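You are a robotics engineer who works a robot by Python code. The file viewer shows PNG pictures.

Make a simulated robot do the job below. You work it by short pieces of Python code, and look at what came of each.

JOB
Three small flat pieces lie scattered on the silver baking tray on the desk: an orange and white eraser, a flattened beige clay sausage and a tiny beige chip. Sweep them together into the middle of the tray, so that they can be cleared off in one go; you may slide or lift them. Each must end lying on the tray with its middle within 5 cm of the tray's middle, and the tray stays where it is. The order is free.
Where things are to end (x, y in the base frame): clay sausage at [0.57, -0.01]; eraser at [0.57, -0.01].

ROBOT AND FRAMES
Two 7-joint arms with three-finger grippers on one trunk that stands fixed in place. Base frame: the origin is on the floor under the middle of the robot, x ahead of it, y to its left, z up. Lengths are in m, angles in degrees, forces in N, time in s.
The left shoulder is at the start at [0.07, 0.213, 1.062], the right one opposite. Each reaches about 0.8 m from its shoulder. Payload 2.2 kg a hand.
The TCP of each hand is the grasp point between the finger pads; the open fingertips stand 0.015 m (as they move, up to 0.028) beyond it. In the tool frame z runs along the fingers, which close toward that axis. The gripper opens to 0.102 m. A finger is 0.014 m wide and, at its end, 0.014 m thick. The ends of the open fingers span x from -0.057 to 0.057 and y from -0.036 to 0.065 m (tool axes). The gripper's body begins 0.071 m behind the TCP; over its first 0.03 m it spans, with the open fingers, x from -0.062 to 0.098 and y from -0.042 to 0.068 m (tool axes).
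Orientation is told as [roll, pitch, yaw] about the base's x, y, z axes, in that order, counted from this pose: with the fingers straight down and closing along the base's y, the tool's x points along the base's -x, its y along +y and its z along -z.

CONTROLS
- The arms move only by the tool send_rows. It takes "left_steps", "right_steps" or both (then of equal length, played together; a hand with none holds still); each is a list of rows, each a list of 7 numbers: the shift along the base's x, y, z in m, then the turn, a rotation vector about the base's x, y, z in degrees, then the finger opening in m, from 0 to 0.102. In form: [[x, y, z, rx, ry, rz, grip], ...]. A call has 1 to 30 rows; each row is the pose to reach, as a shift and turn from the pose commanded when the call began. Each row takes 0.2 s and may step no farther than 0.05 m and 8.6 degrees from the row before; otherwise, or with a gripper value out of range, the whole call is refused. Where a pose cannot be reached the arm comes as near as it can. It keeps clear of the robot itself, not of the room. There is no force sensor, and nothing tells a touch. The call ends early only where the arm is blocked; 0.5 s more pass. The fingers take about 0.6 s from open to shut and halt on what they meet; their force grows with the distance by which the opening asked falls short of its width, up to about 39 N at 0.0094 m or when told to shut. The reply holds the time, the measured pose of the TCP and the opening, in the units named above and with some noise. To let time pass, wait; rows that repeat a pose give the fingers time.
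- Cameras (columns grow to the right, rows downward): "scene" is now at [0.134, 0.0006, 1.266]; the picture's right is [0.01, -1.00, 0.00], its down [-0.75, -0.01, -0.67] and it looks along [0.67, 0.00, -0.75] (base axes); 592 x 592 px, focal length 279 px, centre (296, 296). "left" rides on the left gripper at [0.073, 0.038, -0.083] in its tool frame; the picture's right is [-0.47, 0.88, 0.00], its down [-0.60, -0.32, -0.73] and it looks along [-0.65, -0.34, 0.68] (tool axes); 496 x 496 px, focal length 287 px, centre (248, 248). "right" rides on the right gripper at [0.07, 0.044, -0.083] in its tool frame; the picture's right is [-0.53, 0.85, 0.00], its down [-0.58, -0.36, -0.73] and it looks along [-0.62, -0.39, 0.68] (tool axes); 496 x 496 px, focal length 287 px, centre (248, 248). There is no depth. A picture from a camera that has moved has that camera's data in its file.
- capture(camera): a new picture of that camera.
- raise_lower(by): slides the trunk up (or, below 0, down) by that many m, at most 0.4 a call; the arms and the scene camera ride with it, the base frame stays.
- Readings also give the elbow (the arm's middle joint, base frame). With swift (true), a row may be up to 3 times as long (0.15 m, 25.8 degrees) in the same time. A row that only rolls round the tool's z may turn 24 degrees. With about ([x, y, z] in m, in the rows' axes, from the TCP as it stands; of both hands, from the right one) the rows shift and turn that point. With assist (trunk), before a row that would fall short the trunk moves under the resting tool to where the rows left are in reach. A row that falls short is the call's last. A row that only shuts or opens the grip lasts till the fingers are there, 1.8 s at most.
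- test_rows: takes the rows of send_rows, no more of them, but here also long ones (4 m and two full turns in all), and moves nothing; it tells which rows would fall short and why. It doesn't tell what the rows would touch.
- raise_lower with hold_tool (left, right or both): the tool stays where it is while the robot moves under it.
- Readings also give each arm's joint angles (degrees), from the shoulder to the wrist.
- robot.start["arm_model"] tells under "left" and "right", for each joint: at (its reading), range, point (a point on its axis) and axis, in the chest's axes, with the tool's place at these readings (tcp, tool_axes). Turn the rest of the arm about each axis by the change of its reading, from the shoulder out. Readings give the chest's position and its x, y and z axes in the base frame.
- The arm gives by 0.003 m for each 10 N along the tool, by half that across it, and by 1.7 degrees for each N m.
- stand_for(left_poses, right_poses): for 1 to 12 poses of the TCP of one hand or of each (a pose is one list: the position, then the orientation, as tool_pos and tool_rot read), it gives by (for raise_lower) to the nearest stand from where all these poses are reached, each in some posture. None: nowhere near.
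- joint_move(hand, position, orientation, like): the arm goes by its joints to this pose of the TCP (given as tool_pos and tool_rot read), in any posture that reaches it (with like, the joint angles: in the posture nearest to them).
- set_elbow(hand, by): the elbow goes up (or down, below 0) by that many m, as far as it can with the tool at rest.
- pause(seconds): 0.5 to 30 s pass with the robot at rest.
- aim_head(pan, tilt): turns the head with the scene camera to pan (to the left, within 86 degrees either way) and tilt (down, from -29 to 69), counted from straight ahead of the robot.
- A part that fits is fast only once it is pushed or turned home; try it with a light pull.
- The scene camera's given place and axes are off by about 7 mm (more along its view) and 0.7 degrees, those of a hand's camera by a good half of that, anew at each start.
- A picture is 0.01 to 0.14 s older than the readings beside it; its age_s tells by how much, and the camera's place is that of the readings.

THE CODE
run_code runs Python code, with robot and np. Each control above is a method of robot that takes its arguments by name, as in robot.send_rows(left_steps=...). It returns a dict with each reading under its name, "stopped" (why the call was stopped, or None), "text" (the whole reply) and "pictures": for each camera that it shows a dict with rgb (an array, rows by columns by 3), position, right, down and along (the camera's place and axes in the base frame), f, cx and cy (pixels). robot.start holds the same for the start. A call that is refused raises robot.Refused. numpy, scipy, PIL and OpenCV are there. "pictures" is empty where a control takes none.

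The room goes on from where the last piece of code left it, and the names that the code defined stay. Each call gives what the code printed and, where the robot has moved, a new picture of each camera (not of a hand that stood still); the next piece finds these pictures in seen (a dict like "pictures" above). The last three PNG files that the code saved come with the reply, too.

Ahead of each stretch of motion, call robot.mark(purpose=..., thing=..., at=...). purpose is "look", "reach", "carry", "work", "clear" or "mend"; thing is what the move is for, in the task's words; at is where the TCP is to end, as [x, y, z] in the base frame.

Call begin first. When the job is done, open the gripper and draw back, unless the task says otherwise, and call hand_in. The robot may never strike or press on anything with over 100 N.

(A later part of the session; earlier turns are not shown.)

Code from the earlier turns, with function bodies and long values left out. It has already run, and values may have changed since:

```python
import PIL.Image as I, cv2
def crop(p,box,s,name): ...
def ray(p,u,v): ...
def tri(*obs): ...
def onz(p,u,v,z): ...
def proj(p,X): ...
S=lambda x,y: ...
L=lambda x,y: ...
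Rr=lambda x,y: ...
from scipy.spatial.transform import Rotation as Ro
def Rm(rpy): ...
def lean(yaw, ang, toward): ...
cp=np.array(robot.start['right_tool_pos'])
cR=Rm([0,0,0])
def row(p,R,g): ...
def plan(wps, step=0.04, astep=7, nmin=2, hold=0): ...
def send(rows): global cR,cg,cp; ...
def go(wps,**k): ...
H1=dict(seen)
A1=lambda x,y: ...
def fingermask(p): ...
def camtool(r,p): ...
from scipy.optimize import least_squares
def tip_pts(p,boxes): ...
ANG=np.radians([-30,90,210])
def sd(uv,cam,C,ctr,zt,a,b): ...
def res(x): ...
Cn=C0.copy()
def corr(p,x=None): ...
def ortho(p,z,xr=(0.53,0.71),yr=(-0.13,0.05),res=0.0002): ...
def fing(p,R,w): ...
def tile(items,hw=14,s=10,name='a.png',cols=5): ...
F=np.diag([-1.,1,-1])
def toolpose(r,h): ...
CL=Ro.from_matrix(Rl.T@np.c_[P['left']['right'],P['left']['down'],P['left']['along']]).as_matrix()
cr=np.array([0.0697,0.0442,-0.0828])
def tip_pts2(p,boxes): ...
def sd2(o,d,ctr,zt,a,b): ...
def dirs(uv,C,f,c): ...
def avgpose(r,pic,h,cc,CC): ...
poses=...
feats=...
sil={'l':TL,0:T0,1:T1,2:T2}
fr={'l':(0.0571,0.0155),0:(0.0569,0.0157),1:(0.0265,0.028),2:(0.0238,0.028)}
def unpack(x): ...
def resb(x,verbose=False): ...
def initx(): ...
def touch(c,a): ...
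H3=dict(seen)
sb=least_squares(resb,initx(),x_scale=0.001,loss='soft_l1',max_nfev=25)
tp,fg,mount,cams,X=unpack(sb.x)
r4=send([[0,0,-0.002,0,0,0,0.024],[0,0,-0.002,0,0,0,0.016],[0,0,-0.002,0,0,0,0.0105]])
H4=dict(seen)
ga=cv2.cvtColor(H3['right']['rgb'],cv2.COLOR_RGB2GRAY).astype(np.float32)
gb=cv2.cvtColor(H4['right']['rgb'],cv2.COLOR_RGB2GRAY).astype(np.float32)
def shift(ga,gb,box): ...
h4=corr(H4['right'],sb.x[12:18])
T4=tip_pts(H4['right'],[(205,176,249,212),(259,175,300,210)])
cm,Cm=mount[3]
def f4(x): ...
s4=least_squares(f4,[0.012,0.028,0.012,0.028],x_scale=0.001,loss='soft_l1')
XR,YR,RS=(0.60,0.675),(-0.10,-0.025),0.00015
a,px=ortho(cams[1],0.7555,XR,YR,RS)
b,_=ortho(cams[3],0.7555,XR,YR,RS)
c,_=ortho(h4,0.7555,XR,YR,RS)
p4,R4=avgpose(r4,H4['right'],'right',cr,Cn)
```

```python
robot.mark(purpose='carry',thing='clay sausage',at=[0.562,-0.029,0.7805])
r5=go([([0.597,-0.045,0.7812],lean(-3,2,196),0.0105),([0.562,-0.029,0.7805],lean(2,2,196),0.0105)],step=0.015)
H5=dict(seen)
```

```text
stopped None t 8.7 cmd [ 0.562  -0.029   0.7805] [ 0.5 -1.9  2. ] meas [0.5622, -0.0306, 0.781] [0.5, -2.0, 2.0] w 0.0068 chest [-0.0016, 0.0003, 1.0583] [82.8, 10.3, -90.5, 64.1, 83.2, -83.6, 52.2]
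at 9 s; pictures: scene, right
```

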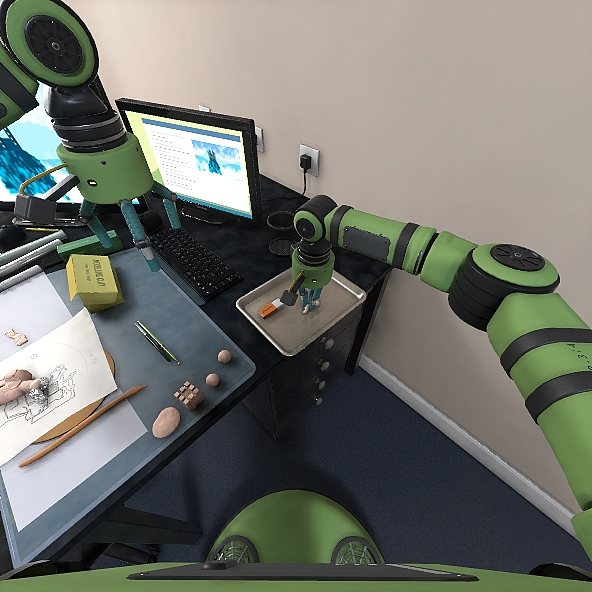

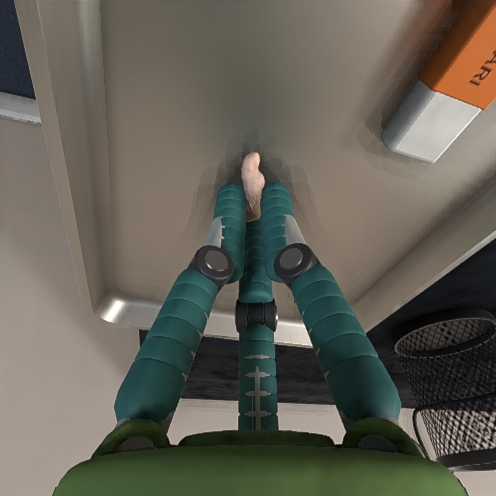

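```python
robot.mark(purpose='clear',thing='clay sausage',at=[0.575,-0.03,0.815])
rows=[[0,0,0,0,0,0,0.018],[0,0,0,0,0,0,0.027],[0,0,0.002,0,0,0,0.028]]
Rn=lean(5,4,185)
rv=(Rn*cR.inv()).as_rotvec(degrees=True)
rows+=[[0,0,0.012,0,0,0,0.028],[0.003,0,0.026,*(rv*0.4),0.028],[0.013,-0.001,0.035,*rv,0.028]]
r6=send([list(map(float,x)) for x in rows]);H6=dict(seen)
```

```text
stopped None t 11.0 cmd [ 0.575  -0.03    0.8155] [-0. -4.  5.] meas [0.5752, -0.0307, 0.8148] [0.0, -3.9, 5.0] w 0.0262 chest [-0.0015, 0.0002, 1.0583] [86.0, 10.0, -88.9, 63.0, 83.4, -86.0, 48.1]
at 11 s; pictures: scene, right
```

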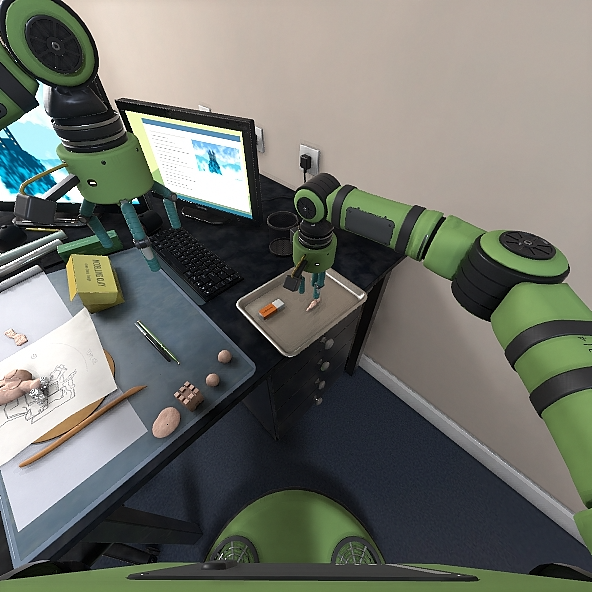

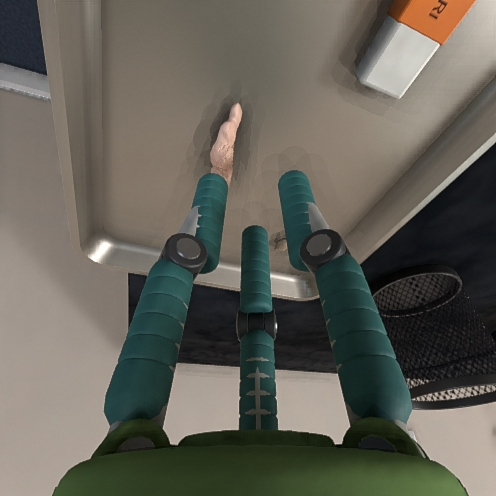

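```python
crop(H5['right'],(370,60,496,180),8,'a.png')
crop(H6['right'],(340,0,470,110),8,'b.png')
h5=corr(H5['right'],sb.x[12:18]);h6=corr(H6['right'],sb.x[12:18])
tile([(h4,(314,207)),(h6,(280,241)),(cams[1],(311,156)),(h6,(226,140)),(H6['scene'],(313,305)),(h6,(237,108))],hw=20,s=10,name='c.png',cols=3)
```

```text
at 11 s; pictures: a.png, b.png, c.png
```

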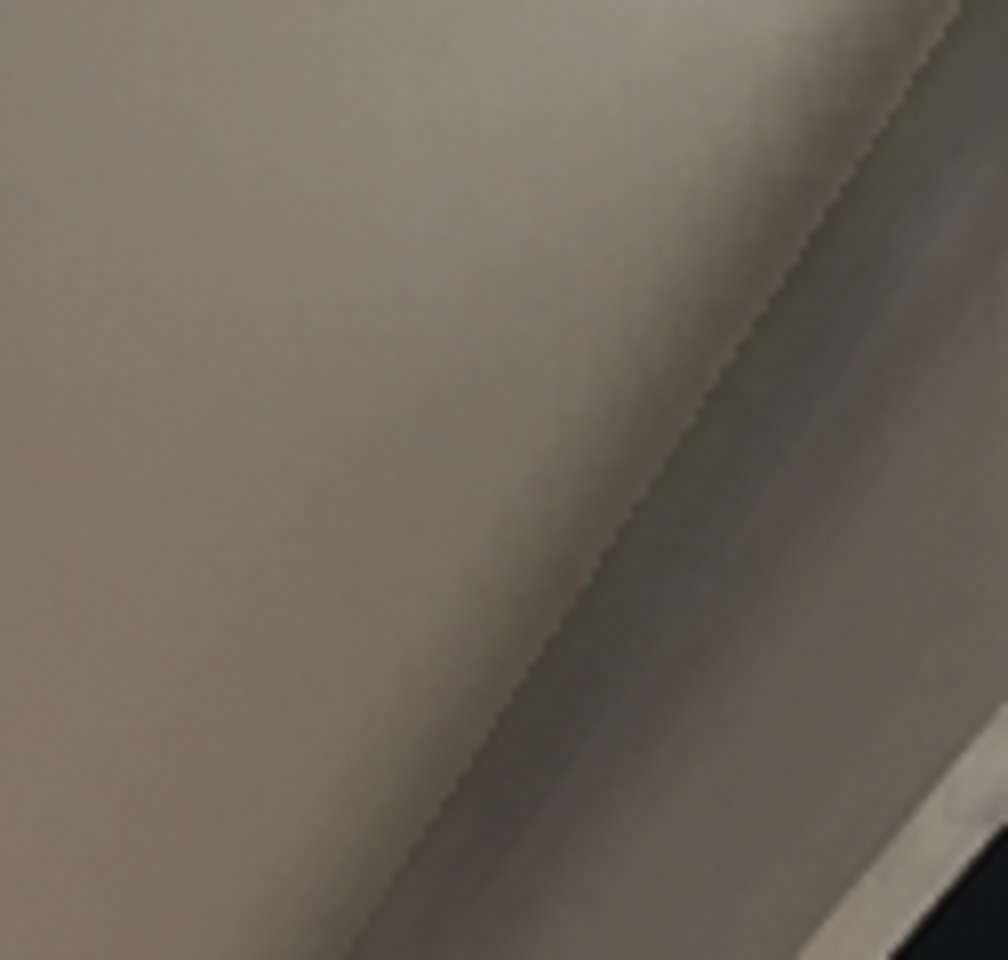

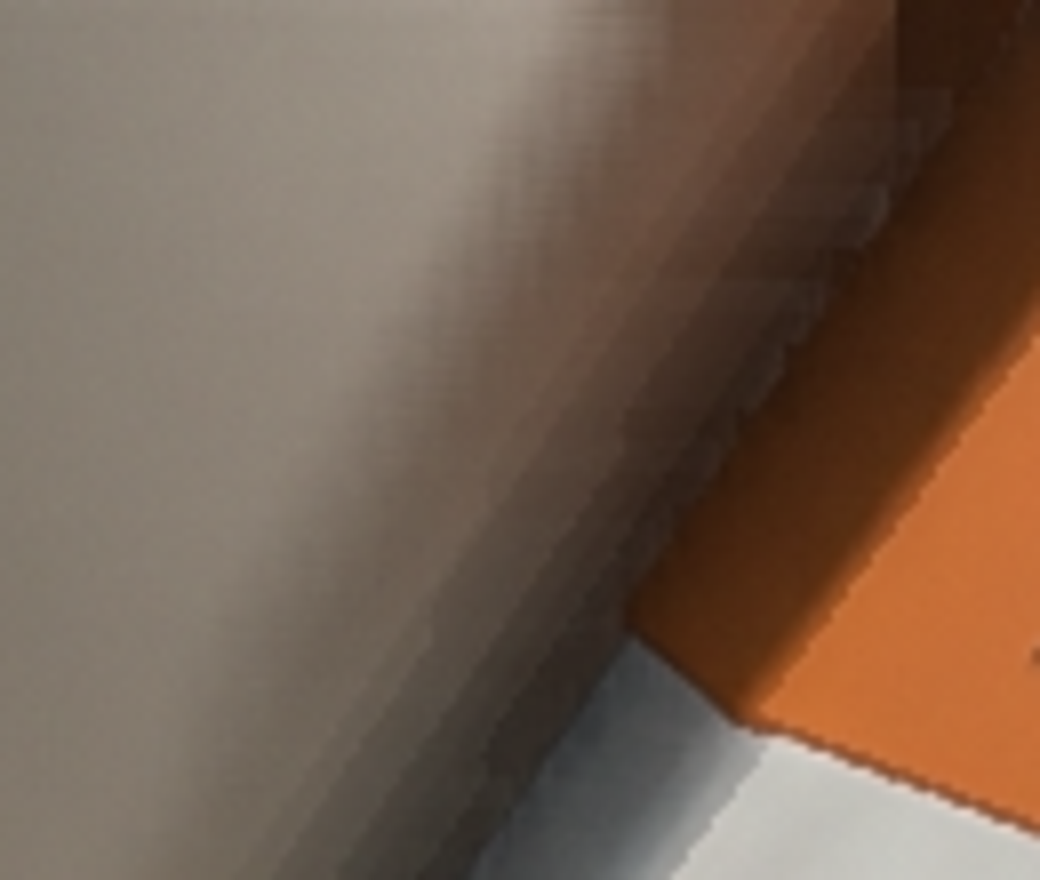

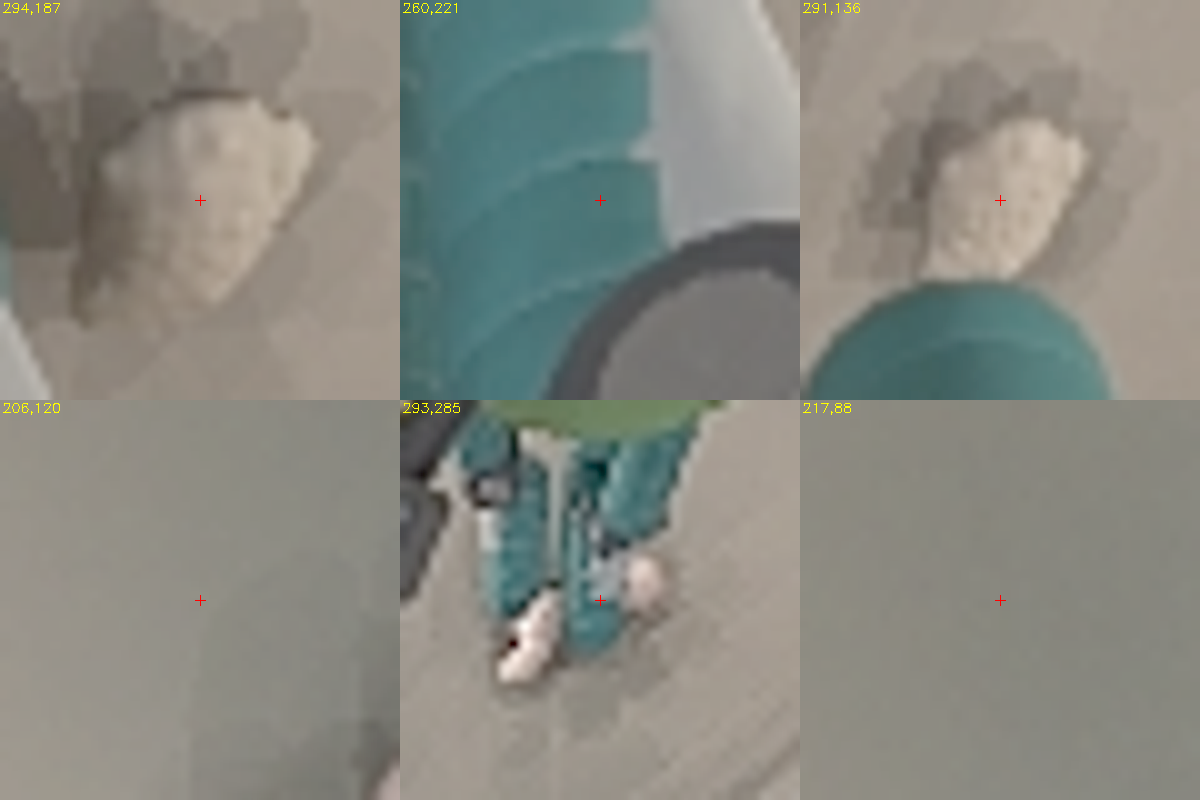

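```python
H4b=H5;H5=H6;H6=dict(seen)
crop(H5['right'],(370,60,496,180),8,'a.png')
crop(H6['right'],(340,0,470,110),8,'b.png')
h5=corr(H5['right'],sb.x[12:18]);h6=corr(H6['right'],sb.x[12:18])
tile([(h4,(314,207)),(h6,(280,241)),(cams[1],(311,156)),(h6,(226,150)),(H6['scene'],(313,305)),(h6,(237,118))],hw=20,s=10,name='c.png',cols=3)
print(h5['position'],h6['position'])
```

```text
[0.48839735 0.00998033 0.86073803] [0.49527848 0.00524762 0.89206389]
at 11 s; pictures: a.png, b.png, c.png
```

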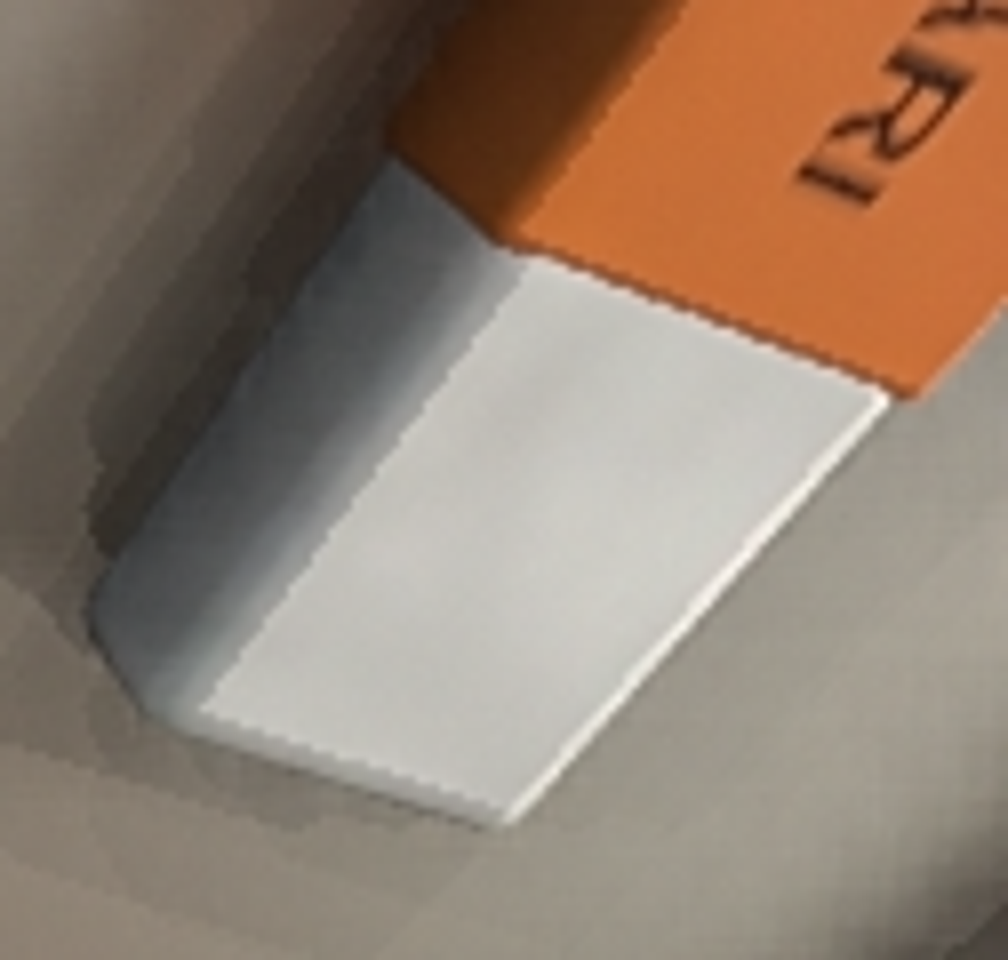

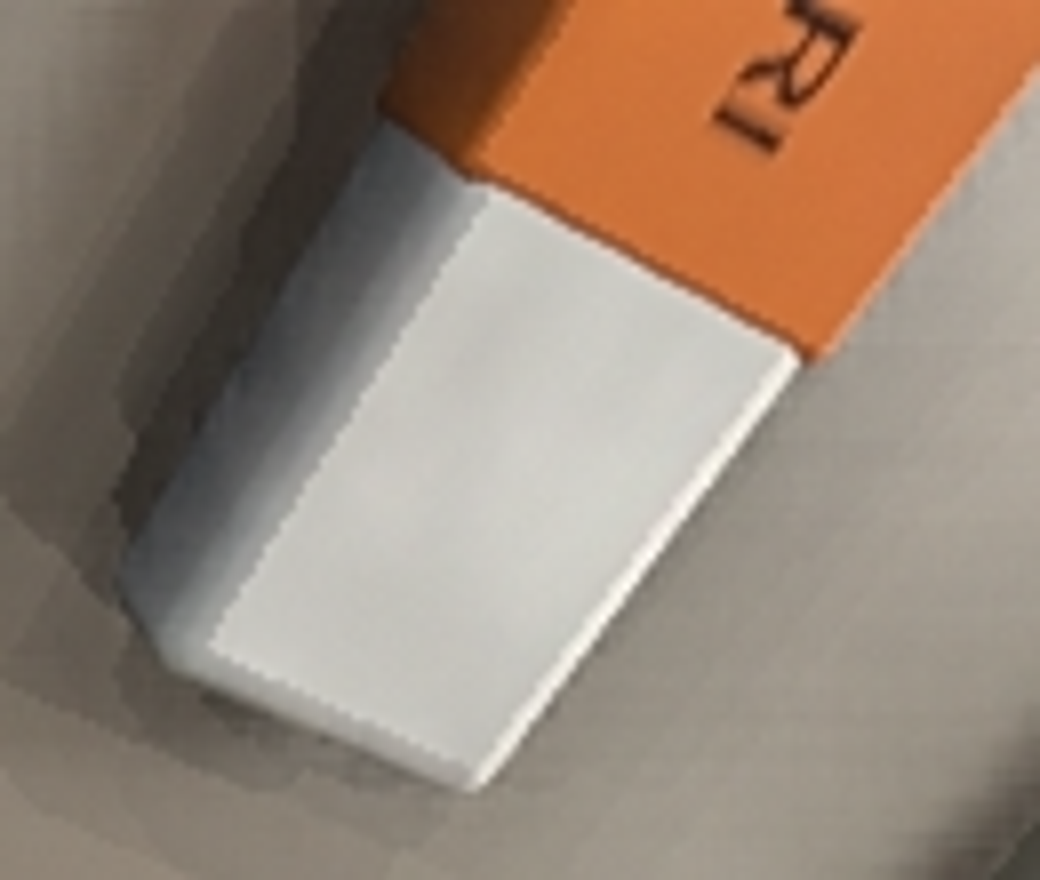

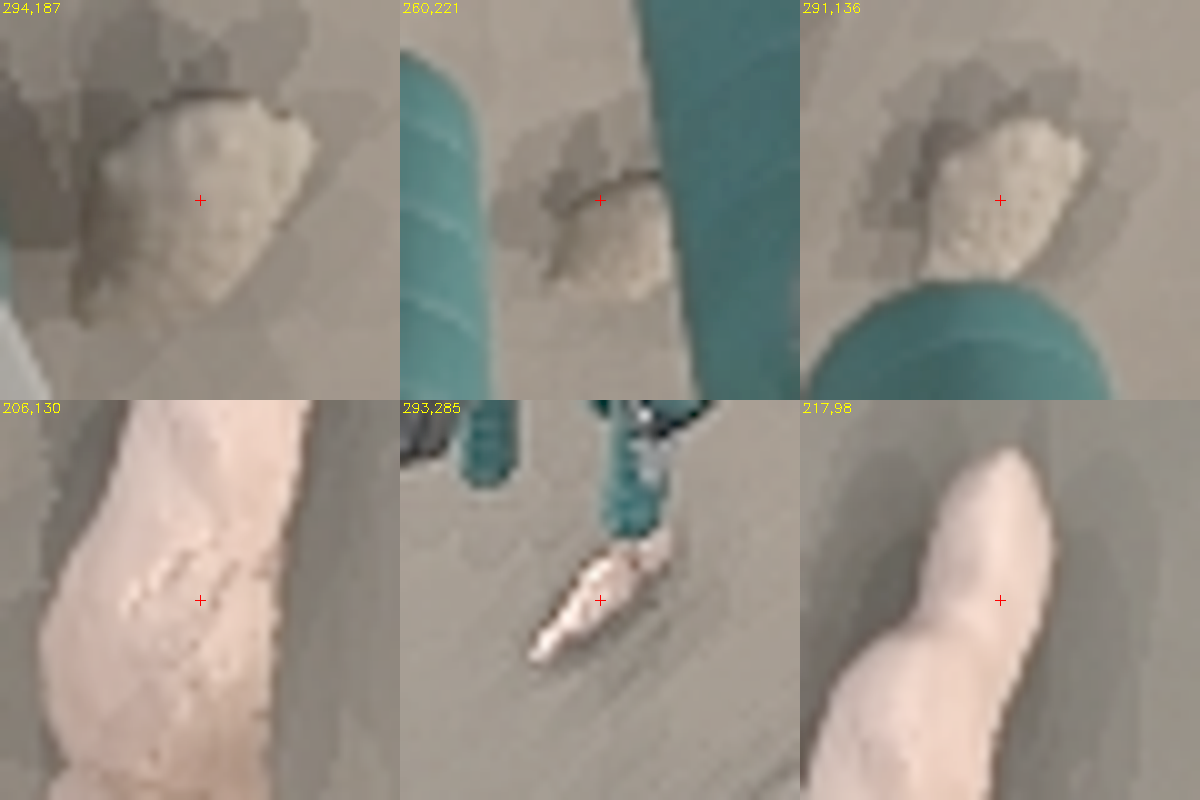

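```python
for k,(rr,H) in {4:(r4,H4),5:(r5,H5),6:(r6,H6)}.items(): poses[k]=avgpose(rr,H['right'],'right',cr,Cn)
fr[4]=(0.0117,0.0266);fr[5]=(0.0117,0.0266);fr[6]=(0.021,0.028)
a5=lambda x,y:(370+x/8,60+y/8);a6=lambda x,y:(340+x/8,y/8)
feats['e6'][0].update({5:a5(505,238),6:a6(470,172)});feats['e5'][0].update({5:a5(915,398),6:a6(822,357)})
feats['e1'][0].update({5:a5(510,826),6:a6(478,792)});feats['e2'][0].update({5:a5(170,722),6:a6(182,665)})
feats['eb']=({5:a5(388,148),6:a6(381,110)},0.4)
feats['i1']=({5:a5(803,178),6:a6(718,117)},0.3);feats['i2']=({5:a5(875,200),6:a6(778,150)},0.3)
feats['cc']=({4:(302.3,219),6:(275.3,249.3),1:(303.3,163.5)},0.6)
feats['ct']=({4:(325.5,201.5),1:(319.5,151.3),3:(324,198.5)},0.6)
feats['chip'][0][4]=(313.5,207.5)
sil[6]=tip_pts(H6['right'],[(180,172,232,200),(270,162,322,195),(235,218,275,232)])[:2]
sb=least_squares(resb,initx(),x_scale=0.001,loss='soft_l1',max_nfev=25)
resb(sb.x,True)
tp,fg,mount,cams,X=unpack(sb.x)
for k in tp: print(k,tp[k][0].round(4))
print(sb.x[12:18])
sig=np.sqrt(np.diag(np.linalg.inv(sb.jac.T@sb.jac)));print(sig[18+8*len(poses):].reshape(-1,3).round(4)[:,2])
Xd=dict(zip(feats,X))
# eraser thickness: vertical edge below e6
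for k,uv in ((5,a5(388,148)),(6,a6(381,110))):
    zs=np.arange(0.74,0.765,0.0001);e=[np.linalg.norm(proj(cams[k],[*Xd['e6'][:2],z])-uv) for z in zs];print(k,zs[np.argmin(e)],min(e))
```

```text
desk [ 0.7857 -0.331   0.7453] [[-0.2, 0.1], [-0.6, -0.0], [-0.0, 0.3], [0.2, -0.1]]
tip [ 0.6165 -0.0386  0.7553] [[-0.3, -0.2], [0.0, 0.1], [-0.1, 0.1], [-0.4, -0.1], [0.3, -0.0]]
big [ 0.635  -0.0777  0.7554] [[0.2, 0.6], [0.6, 0.1], [0.2, 1.5], [-0.2, -0.5], [1.3, -1.2], [-1.1, 1.2]]
chip [ 0.6539 -0.0414  0.7541] [[0.3, -0.2], [0.3, -0.1], [0.3, -0.2], [-0.2, 0.2]]
e1 [0.5785 0.0438 0.7614] [[0.1, 0.1], [-0.4, -0.4], [-0.1, -0.2], [0.3, 0.4]]
e2 [0.5627 0.0299 0.7629] [[-0.1, -0.3], [0.3, 0.2], [-0.1, 0.2], [0.1, -0.3]]
e3 [0.5222 0.0743 0.7619] [[0.1, -0.3], [0.0, -0.2]]
e4 [0.5381 0.0886 0.7603] [[-0.0, 0.0], [-0.0, 0.0]]
e5 [0.5635 0.0602 0.7628] [[-0.0, 0.1], [-0.1, 0.5], [0.2, -0.4], [-0.2, 0.3]]
e6 [0.5473 0.0454 0.7633] [[0.1, -0.2], [0.3, -0.1], [0.1, 0.2], [-0.1, -0.2]]
eb [0.5465 0.0448 0.7541] [[0.0, -0.0], [-0.0, 0.0]]
i1 [0.5499 0.0551 0.7649] [[0.1, -0.0], [-0.1, 0.0]]
i2 [0.5529 0.058  0.7639] [[-0.1, 0.0], [0.1, -0.0]]
cc [ 0.6562 -0.0492  0.7541] [[-0.1, -0.6], [0.5, 0.5], [-0.3, 0.3]]
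ct [ 0.6542 -0.0349  0.7544] [[0.0, -0.1], [0.1, 0.0], [-0.1, 0.0]]
hand l 7e-05
hand l 9e-05
hand l 0.00017
hand 0 7e-05
hand 0 0.00011
hand 0 0.00015
hand 1 9e-05
hand 1 0.00011
hand 1 0.00026
hand 2 0.00013
hand 2 7e-05
hand 2 0.0003
hand 3 8e-05
hand 3 8e-05
hand 3 0.00018
hand 6 0.00012
hand 6 0.0001
0 1 0.0003
0 0 0.00037
1 1 0.00057
1 0 0.00036
2 1 0.0004
l 0 0.00031
3 1 0.00034
3 0 0.00034
l [0.4725 0.2252 1.0131]
0 [ 0.4598 -0.2695  0.9799]
1 [ 0.6054 -0.0648  0.8583]
2 [ 0.6302 -0.0623  0.8019]
3 [ 0.6323 -0.0611  0.7824]
4 [ 0.6314 -0.0612  0.7806]
5 [ 0.5628 -0.0297  0.7808]
6 [ 0.5771 -0.031   0.8151]
[ 0.00262436 -0.00072616  0.00091968  0.00095573  0.00699911  0.00520943]
[0.0013 0.0017 0.0014 0.0018 0.0013 0.0013 0.0021 0.0021 0.0011 0.0012
 0.0018 0.0014 0.0014 0.0024 0.0028]
5 0.7524999999999986 0.6221117595010547
6 0.7517999999999987 0.038338541255932126
at 11 s; pictures: none, as the robot has not moved
```

```python
xr_=sb.x[12:18].copy()
cams[6]['rgb']=H6['right']['rgb']
def corrS(p):
    q=dict(p);q['position']=np.array(p['position'])+sb.x[:3]
    C=Ro.from_rotvec(sb.x[3:6]).as_matrix()@np.c_[p['right'],p['down'],p['along']];q['right'],q['down'],q['along']=C.T;return q
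s6=corrS(H6['scene'])
print('tip',tri((cams[6],237.8,103.5),(s6,306.3,310.8)))
a,px=ortho(cams[6],0.756,(0.51,0.69),(-0.09,0.09),0.00025);b,_=ortho(s6,0.756,(0.51,0.69),(-0.09,0.09),0.00025)
I.fromarray(np.hstack([a,b])).save('a.png')
for ang in (12,14):
    print(ang,robot.test_rows(right_steps=[row([0.668,-0.044,0.778],lean(20,ang,172),0.006)])['text'])
    R=lean(20,ang,172);w=np.array([0.668,-0.044,0.778])+R.apply([0,0,0.2135]);print(np.linalg.norm(w-[0.0685,-0.2133,1.058]))
```

```text
tip (array([ 0.5498, -0.0226,  0.7503]), [0.0004, 0.0004])
12 right hand would fall short: row 1 (row 1: the arm is stretched; short by 0.006 m and 1.0 degrees; the last pose is in reach with the trunk moved by -0.05 m; with assist the robot looks for a place from which the rows are in reach)
0.5869283005709629
14 every row is in reach
0.5806413268044829
at 11 s; pictures: scene, a.png
```

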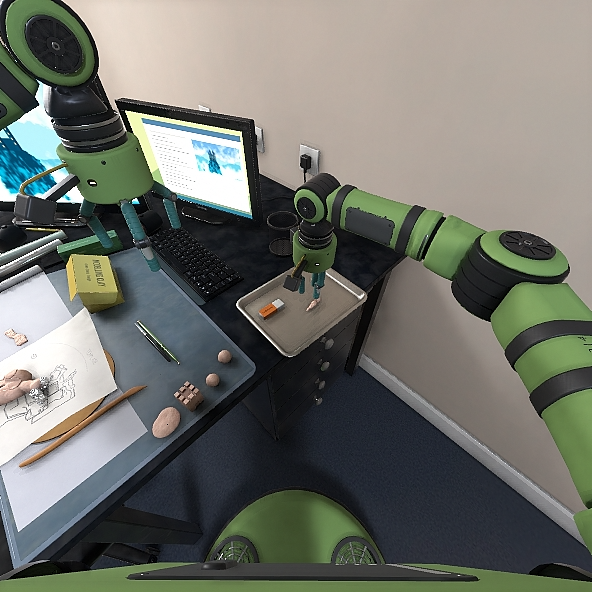

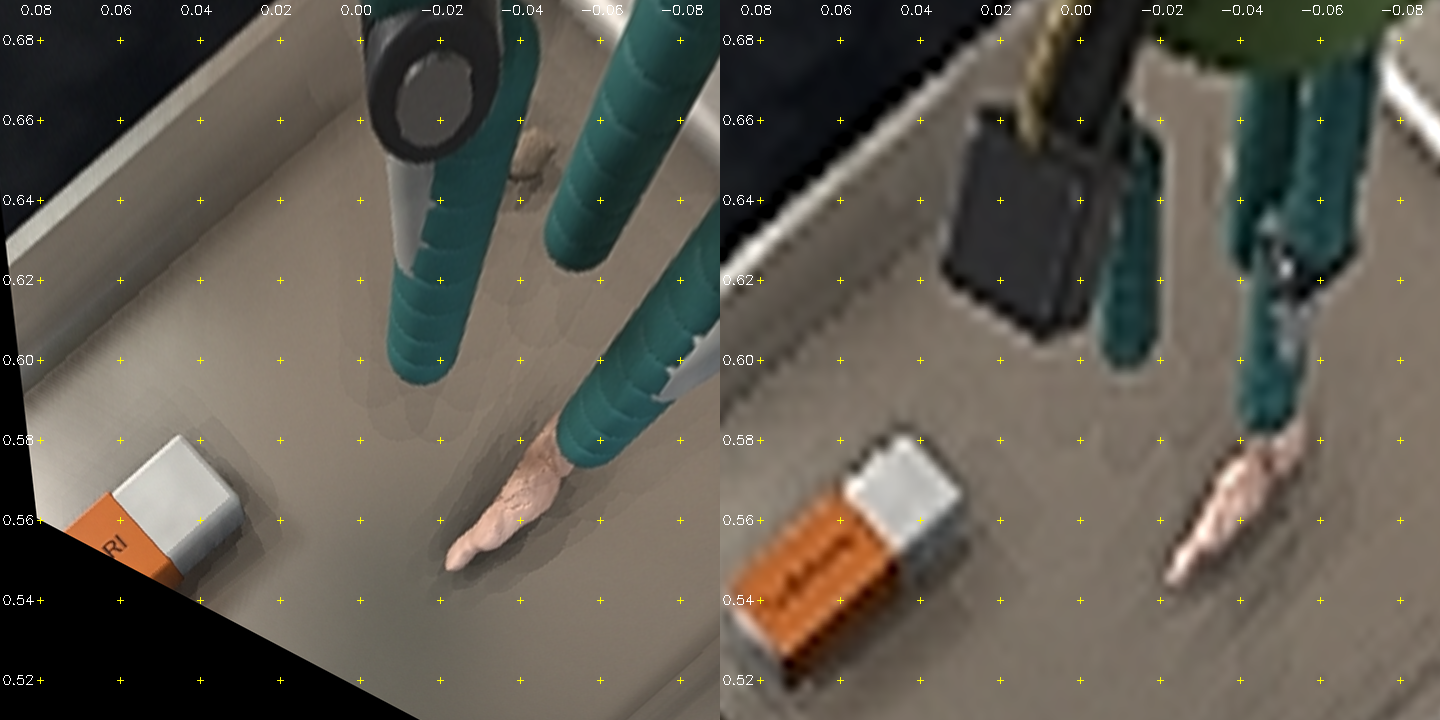

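```python
q=robot.capture(camera='left');L6=q['pictures']['left']
def corrL(p):
    Cb=np.c_[p['right'],p['down'],p['along']];Rt=Ro.from_matrix(Cb@CL.T).as_matrix()
    C=Rt@Ro.from_rotvec(sb.x[9:12]).as_matrix()@CL
    q=dict(p);q['position']=np.array(p['position'])+Rt@sb.x[6:9];q['right'],q['down'],q['along']=C.T;return q
l6=corrL(L6);c=[0.563,-0.038,0.757]
tile([(l6,proj(l6,c)),(s6,proj(s6,c))],hw=22,s=12,name='a.png',cols=2)
crop(H6['right'],(180,90,280,200),8,'b.png')
```

```text
at 11 s; pictures: a.png, b.png
```

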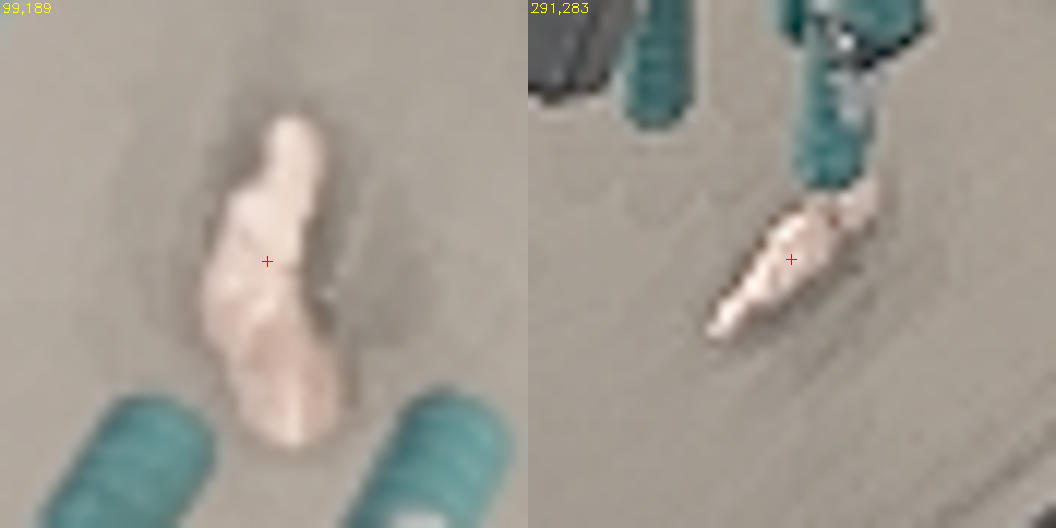

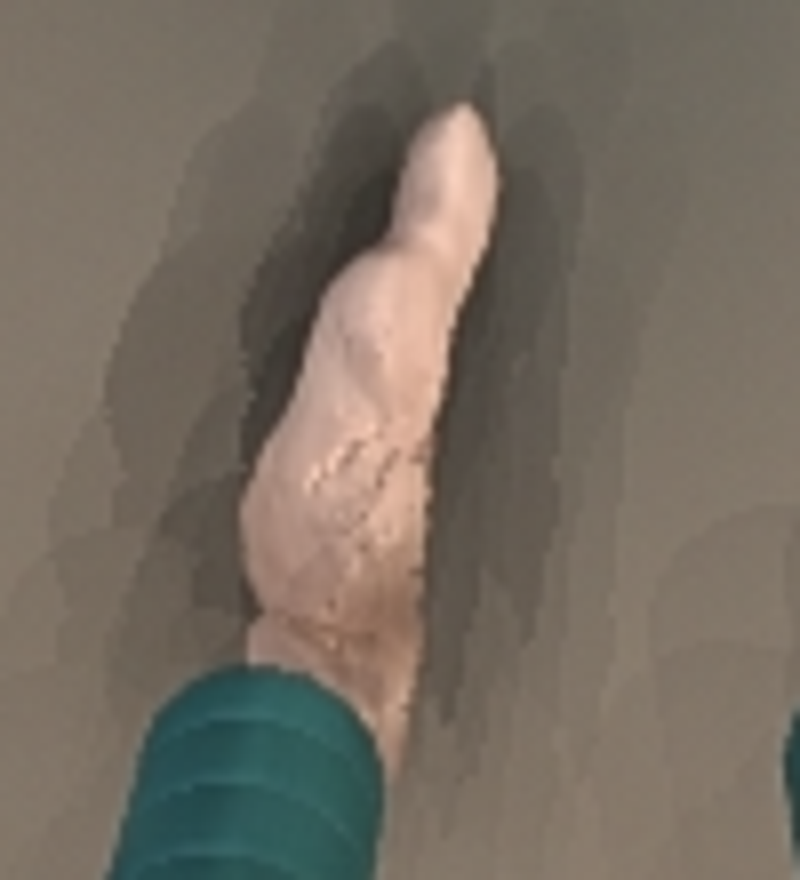

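```python
h6=cams[6]
t=tri((h6,237.8,104.5),(l6,123.3,199.2),(s6,306.5,310.6));print('tip',t)
m_=tri((h6,221.9,155),(l6,120,213.3),(s6,313.7,303.4));print('mid',m_)
print('bulge',tri((h6,227,127),(l6,120.6,206.3),(s6,310.7,306)))
b_=tri((l6,123,222.3),(s6,318.5,300));print('big',b_)
print('orig mid',tri((cams[1],220+450/8,90+460/8),(cams['l'],50+472/5,100+718/5),(cams['s'],226+657/7,246+279/7)))
crop(H5['right'],(215,140,295,240),9,'a.png')
```

```text
tip (array([ 0.5499, -0.023 ,  0.7517]), [0.0001, 0.0008, 0.0007])
mid (array([ 0.564 , -0.04  ,  0.7608]), [0.0006, 0.0001, 0.0005])
bulge (array([ 0.5554, -0.0317,  0.7587]), [0.0015, 0.0006, 0.0016])
big (array([ 0.5803, -0.0525,  0.7561]), [0.0016, 0.0016])
orig mid (array([ 0.6329, -0.0581,  0.7539]), [0.0003, 0.0008, 0.0008])
at 11 s; pictures: a.png
```

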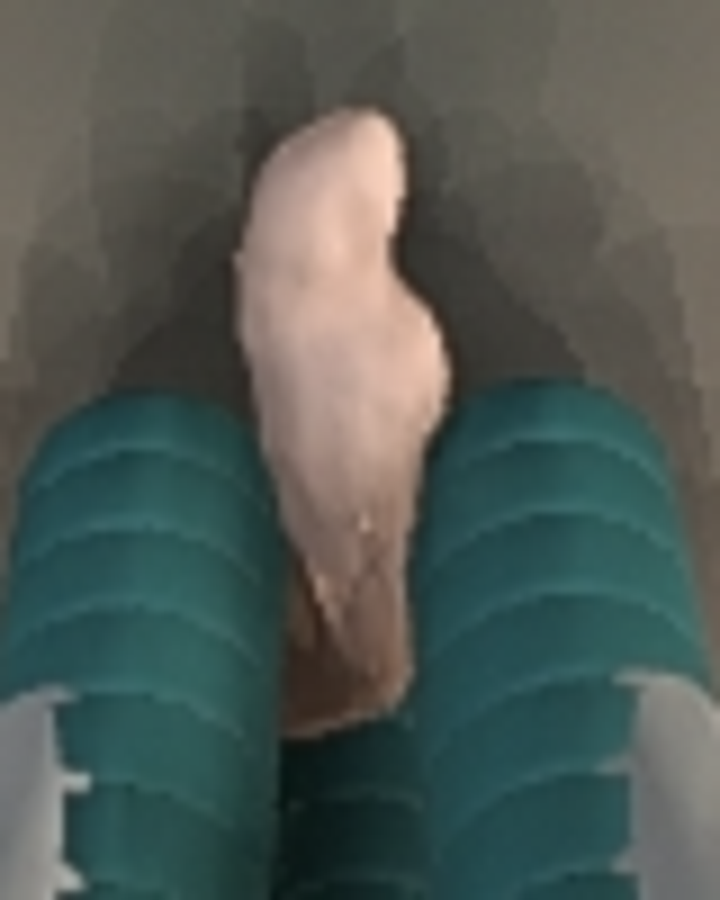

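```python
R15=lean(15,0,180);nv=np.array([0.695,0.719,0])
st=np.array([0.5478,-0.0558,0.7845])
robot.mark(purpose='mend',thing='clay sausage',at=list(st+0.02*nv))
r7=go([([0.553,-0.051,0.805],lean(12,1,185),0.008),(st,R15,0.007)],step=0.016)
r8=go([(st+0.019*nv,R15,0.007),(st+0.024*nv+[0,0,0.004],R15,0.007),(st+0.032*nv+[0.004,0,0.022],R15,0.007)],step=0.007)
```

```text
stopped None t 12.5 cmd [ 0.5478 -0.0558  0.7845] [ 0.  0. 15.] meas [0.5478, -0.0569, 0.7842] [0.3, -0.2, 15.0] w 0.0052 chest [-0.0015, 0.0002, 1.0583] [82.6, 16.1, -89.5, 71.0, 83.7, -86.0, 40.1]
stopped None t 14.7 cmd [ 0.574  -0.0328  0.8065] [ 0.  0. 15.] meas [0.5756, -0.0328, 0.8062] [0.2, -0.2, 15.0] w 0.0052 chest [-0.0015, 0.0003, 1.0583] [84.6, 7.7, -87.8, 56.8, 84.7, -88.1, 34.1]
at 15 s; pictures: scene, right
```

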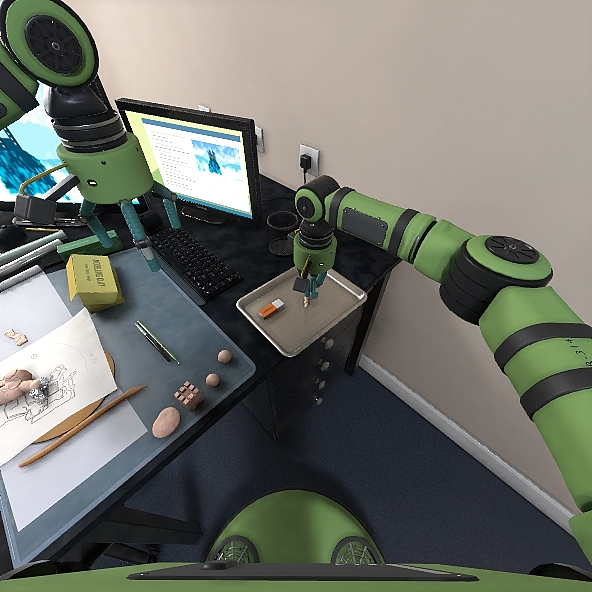

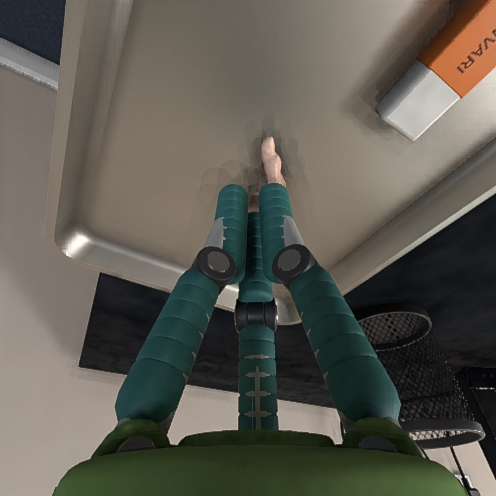

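```python
H8=dict(seen);h8=corr(H8['right'],xr_);s8=corrS(H8['scene']);l8=corrL(robot.capture(camera='left')['pictures']['left'])
c=[0.575,-0.025,0.756]
tile([(l8,proj(l8,c)),(s8,proj(s8,c))],hw=22,s=12,name='a.png',cols=2)
crop(H8['right'],(205,120,315,240),8,'b.png')
T8=tip_pts(H8['right'],[(208,176,251,212),(255,175,298,210)])
cm,Cm=mount[3]
def f8(x):
    return np.concatenate([sd2(cm,dirs(uv,Cm,287.1,248),x[2*i]*np.array([np.cos(an),np.sin(an)]),x[2*i+1],0.0068,0.0035) for i,(uv,an) in enumerate(zip(T8,ANG))])/0.0003
s_=least_squares(f8,[0.01,0.026,0.01,0.026],x_scale=0.001,loss='soft_l1');print(s_.x.round(4),np.abs(s_.fun).mean())
XR,YR,RS=(0.52,0.68),(-0.09,0.07),0.00033
I.fromarray(np.hstack([ortho(v,0.755,XR,YR,RS)[0] for v in (h8,l8,s8)])).save('c.png')
```

```text
[0.0107 0.0266 0.0105 0.0264] 0.4624935591092218
at 15 s; pictures: a.png, b.png, c.png
```

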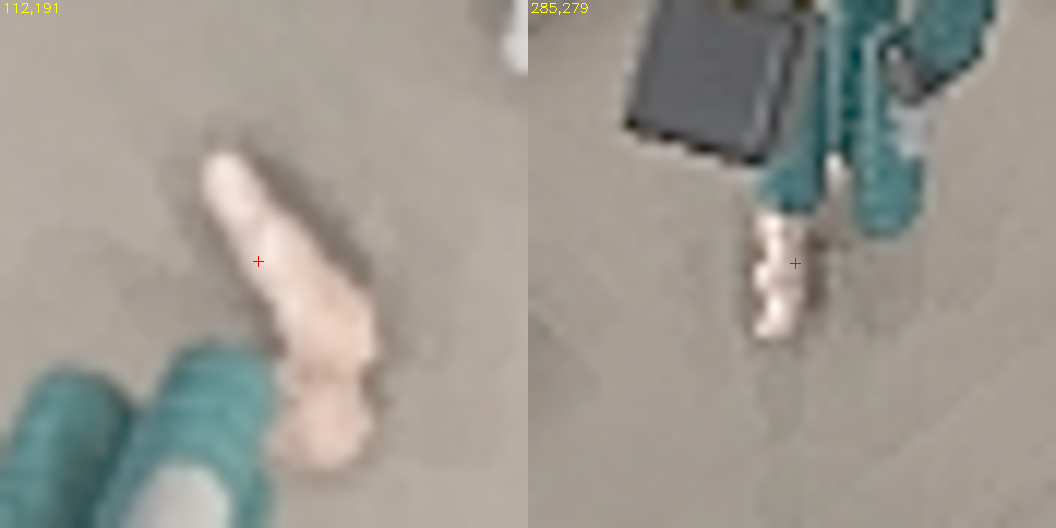

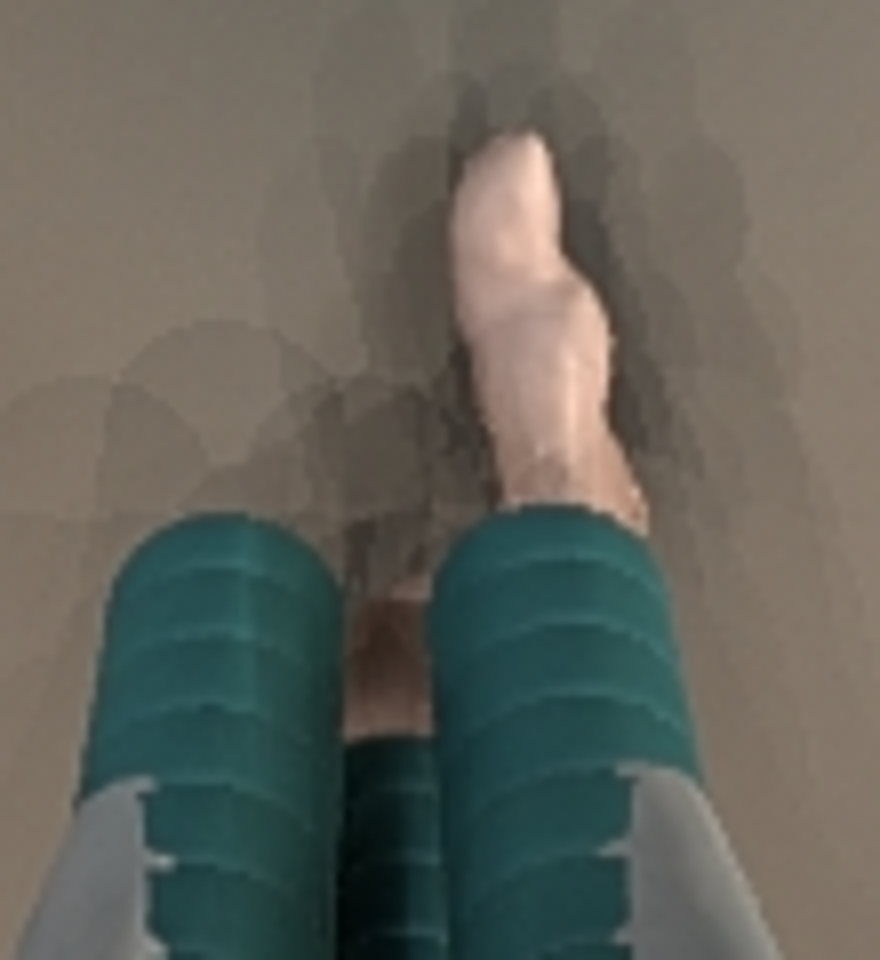

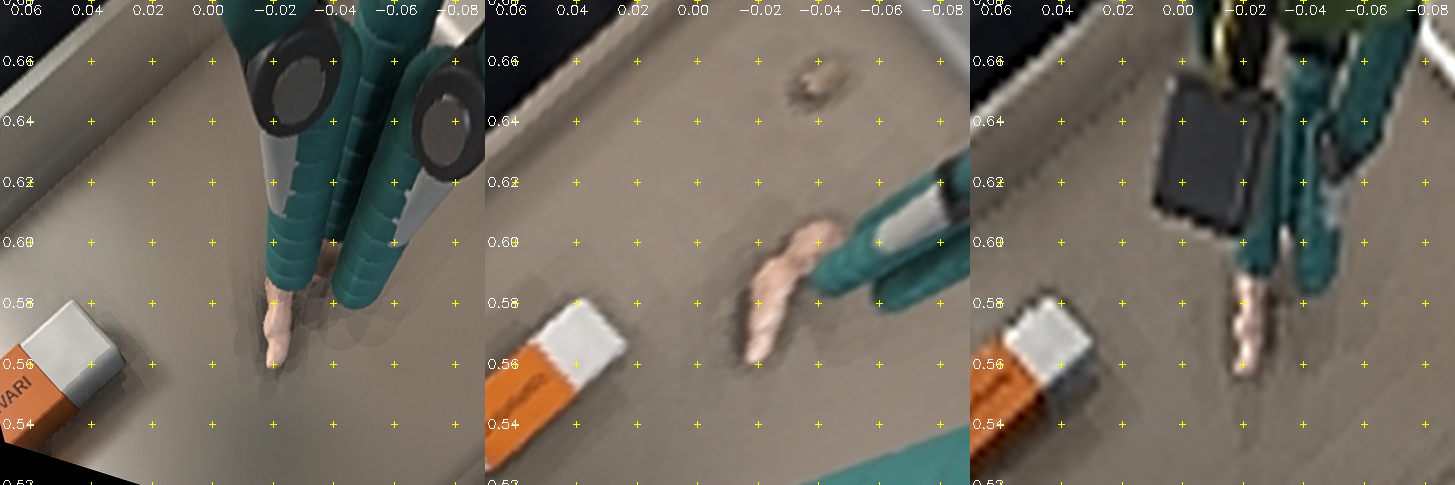

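```python
def tcp_for(cxy,R,zlow,rr=0.0106,zt=0.0265):
    Rt=R.as_matrix()@F;ln=np.arccos(np.clip(-Rt[2,2],-1,1))
    tips=np.array([Rt@np.r_[rr*np.cos(a),rr*np.sin(a),zt] for a in ANG])
    low=tips[:,2].min()+0.0035*np.cos(ln)-0.0035-0.0033*np.sin(ln)
    c=tips.mean(0)
    return np.array([cxy[0]-c[0],cxy[1]-c[1],zlow-low])
Rc=lean(20,15,173)
cs=np.array([0.654,-0.0415])-0.0195*np.array([np.cos(np.radians(167)),np.sin(np.radians(167))])
pc=tcp_for(cs,Rc,0.7520);print(pc,np.linalg.norm(pc+Rc.apply([0,0,0.2135])-[0.0685,-0.2133,1.058]))
bias=np.array([0.0007,-0.0003,0.0003])
rows=plan([([0.635,-0.041,0.808],lean(19,12,173),0.007),(pc-bias+[-0.003,0,0.014],Rc,0.007)],step=0.025)
last=np.array(rows[-1]);fin=np.array(row(pc-bias,Rc,0.007))
rows+=[list(map(float,last+(fin-last)*k)) for k in (0.55,0.88,1)]
print(len(rows),robot.test_rows(right_steps=rows)['text'])
robot.mark(purpose='reach',thing='beige chip',at=[float(v) for v in pc])
r9=send(rows)
```

```text
[ 0.66619264 -0.04505068  0.7800646 ] 0.5748426674201059
8 every row is in reach
stopped None t 16.6 cmd [ 0.6655 -0.0448  0.7798] [ -6.9 -13.3  20.8] meas [0.6658, -0.0465, 0.7823] [-6.9, -13.4, 20.9] w 0.0052 chest [-0.0011, 0.0007, 1.0572] [83.1, -2.1, -91.3, 32.5, 76.8, -72.6, 16.9]
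at 17 s; pictures: scene, right
```

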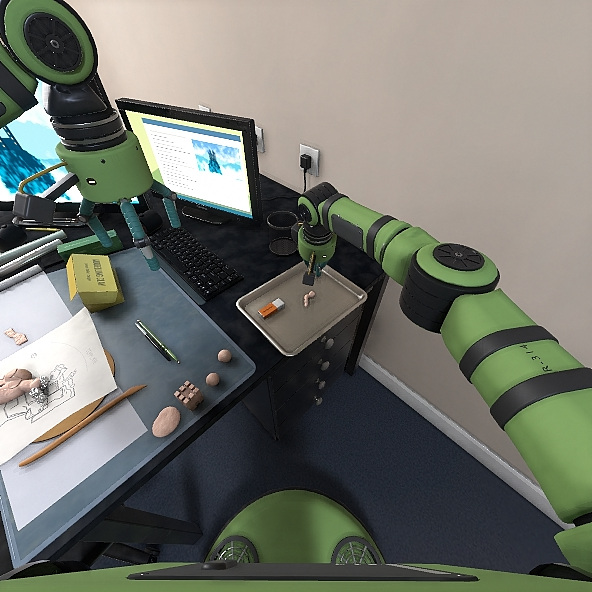

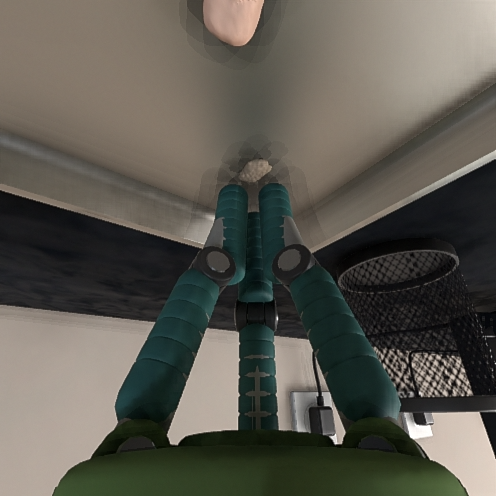

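```python
H9=dict(seen)
def meanpose(n=12):
    ps=[];ims=[];Cs=[];cp_=[]
    for i in range(n):
        p=robot.capture(camera='right')['pictures']['right']
        Cb=np.c_[p['right'],p['down'],p['along']];Rt=Ro.from_matrix(Cb@Cn.T).as_matrix()
        ps.append(p['position']-Rt@cr);ims.append(p['rgb'].astype(float));cp_.append(p['position']);Cs.append(Cb)
    q=dict(p);q['position']=np.mean(cp_,0);q['right'],q['down'],q['along']=Ro.from_matrix(np.mean(Cs,0)).as_matrix().T;q['rgb']=np.mean(ims,0).astype(np.uint8)
    return np.mean(ps,0),np.std(ps,0),q
mp,sd_,q9=meanpose();print(mp.round(4),sd_.round(4),cp)
print(H9['right']['position'],q9['position'])
h9=corr(q9,xr_)
crop(q9,(205,135,305,225),10,'a.png')
print('chip',onz(h9,255.5,170,0.754))
s9=corrS(H9['scene']);l9=corrL(robot.capture(camera='left')['pictures']['left'])
c=[0.582,-0.027,0.756]
tile([(l9,proj(l9,c)),(s9,proj(s9,c)),(l9,proj(l9,[0.66,-0.043,0.756]))],hw=22,s=10,name='b.png',cols=3)
```

```text
[ 0.6655 -0.0452  0.782 ] [0. 0. 0.] [ 0.66549264 -0.04475068  0.7797646 ]
[ 0.5665 -0.0254  0.8409] [ 0.5665 -0.0254  0.8409]
chip [ 0.65356188 -0.04150598  0.754     ]
at 17 s; pictures: a.png, b.png
```

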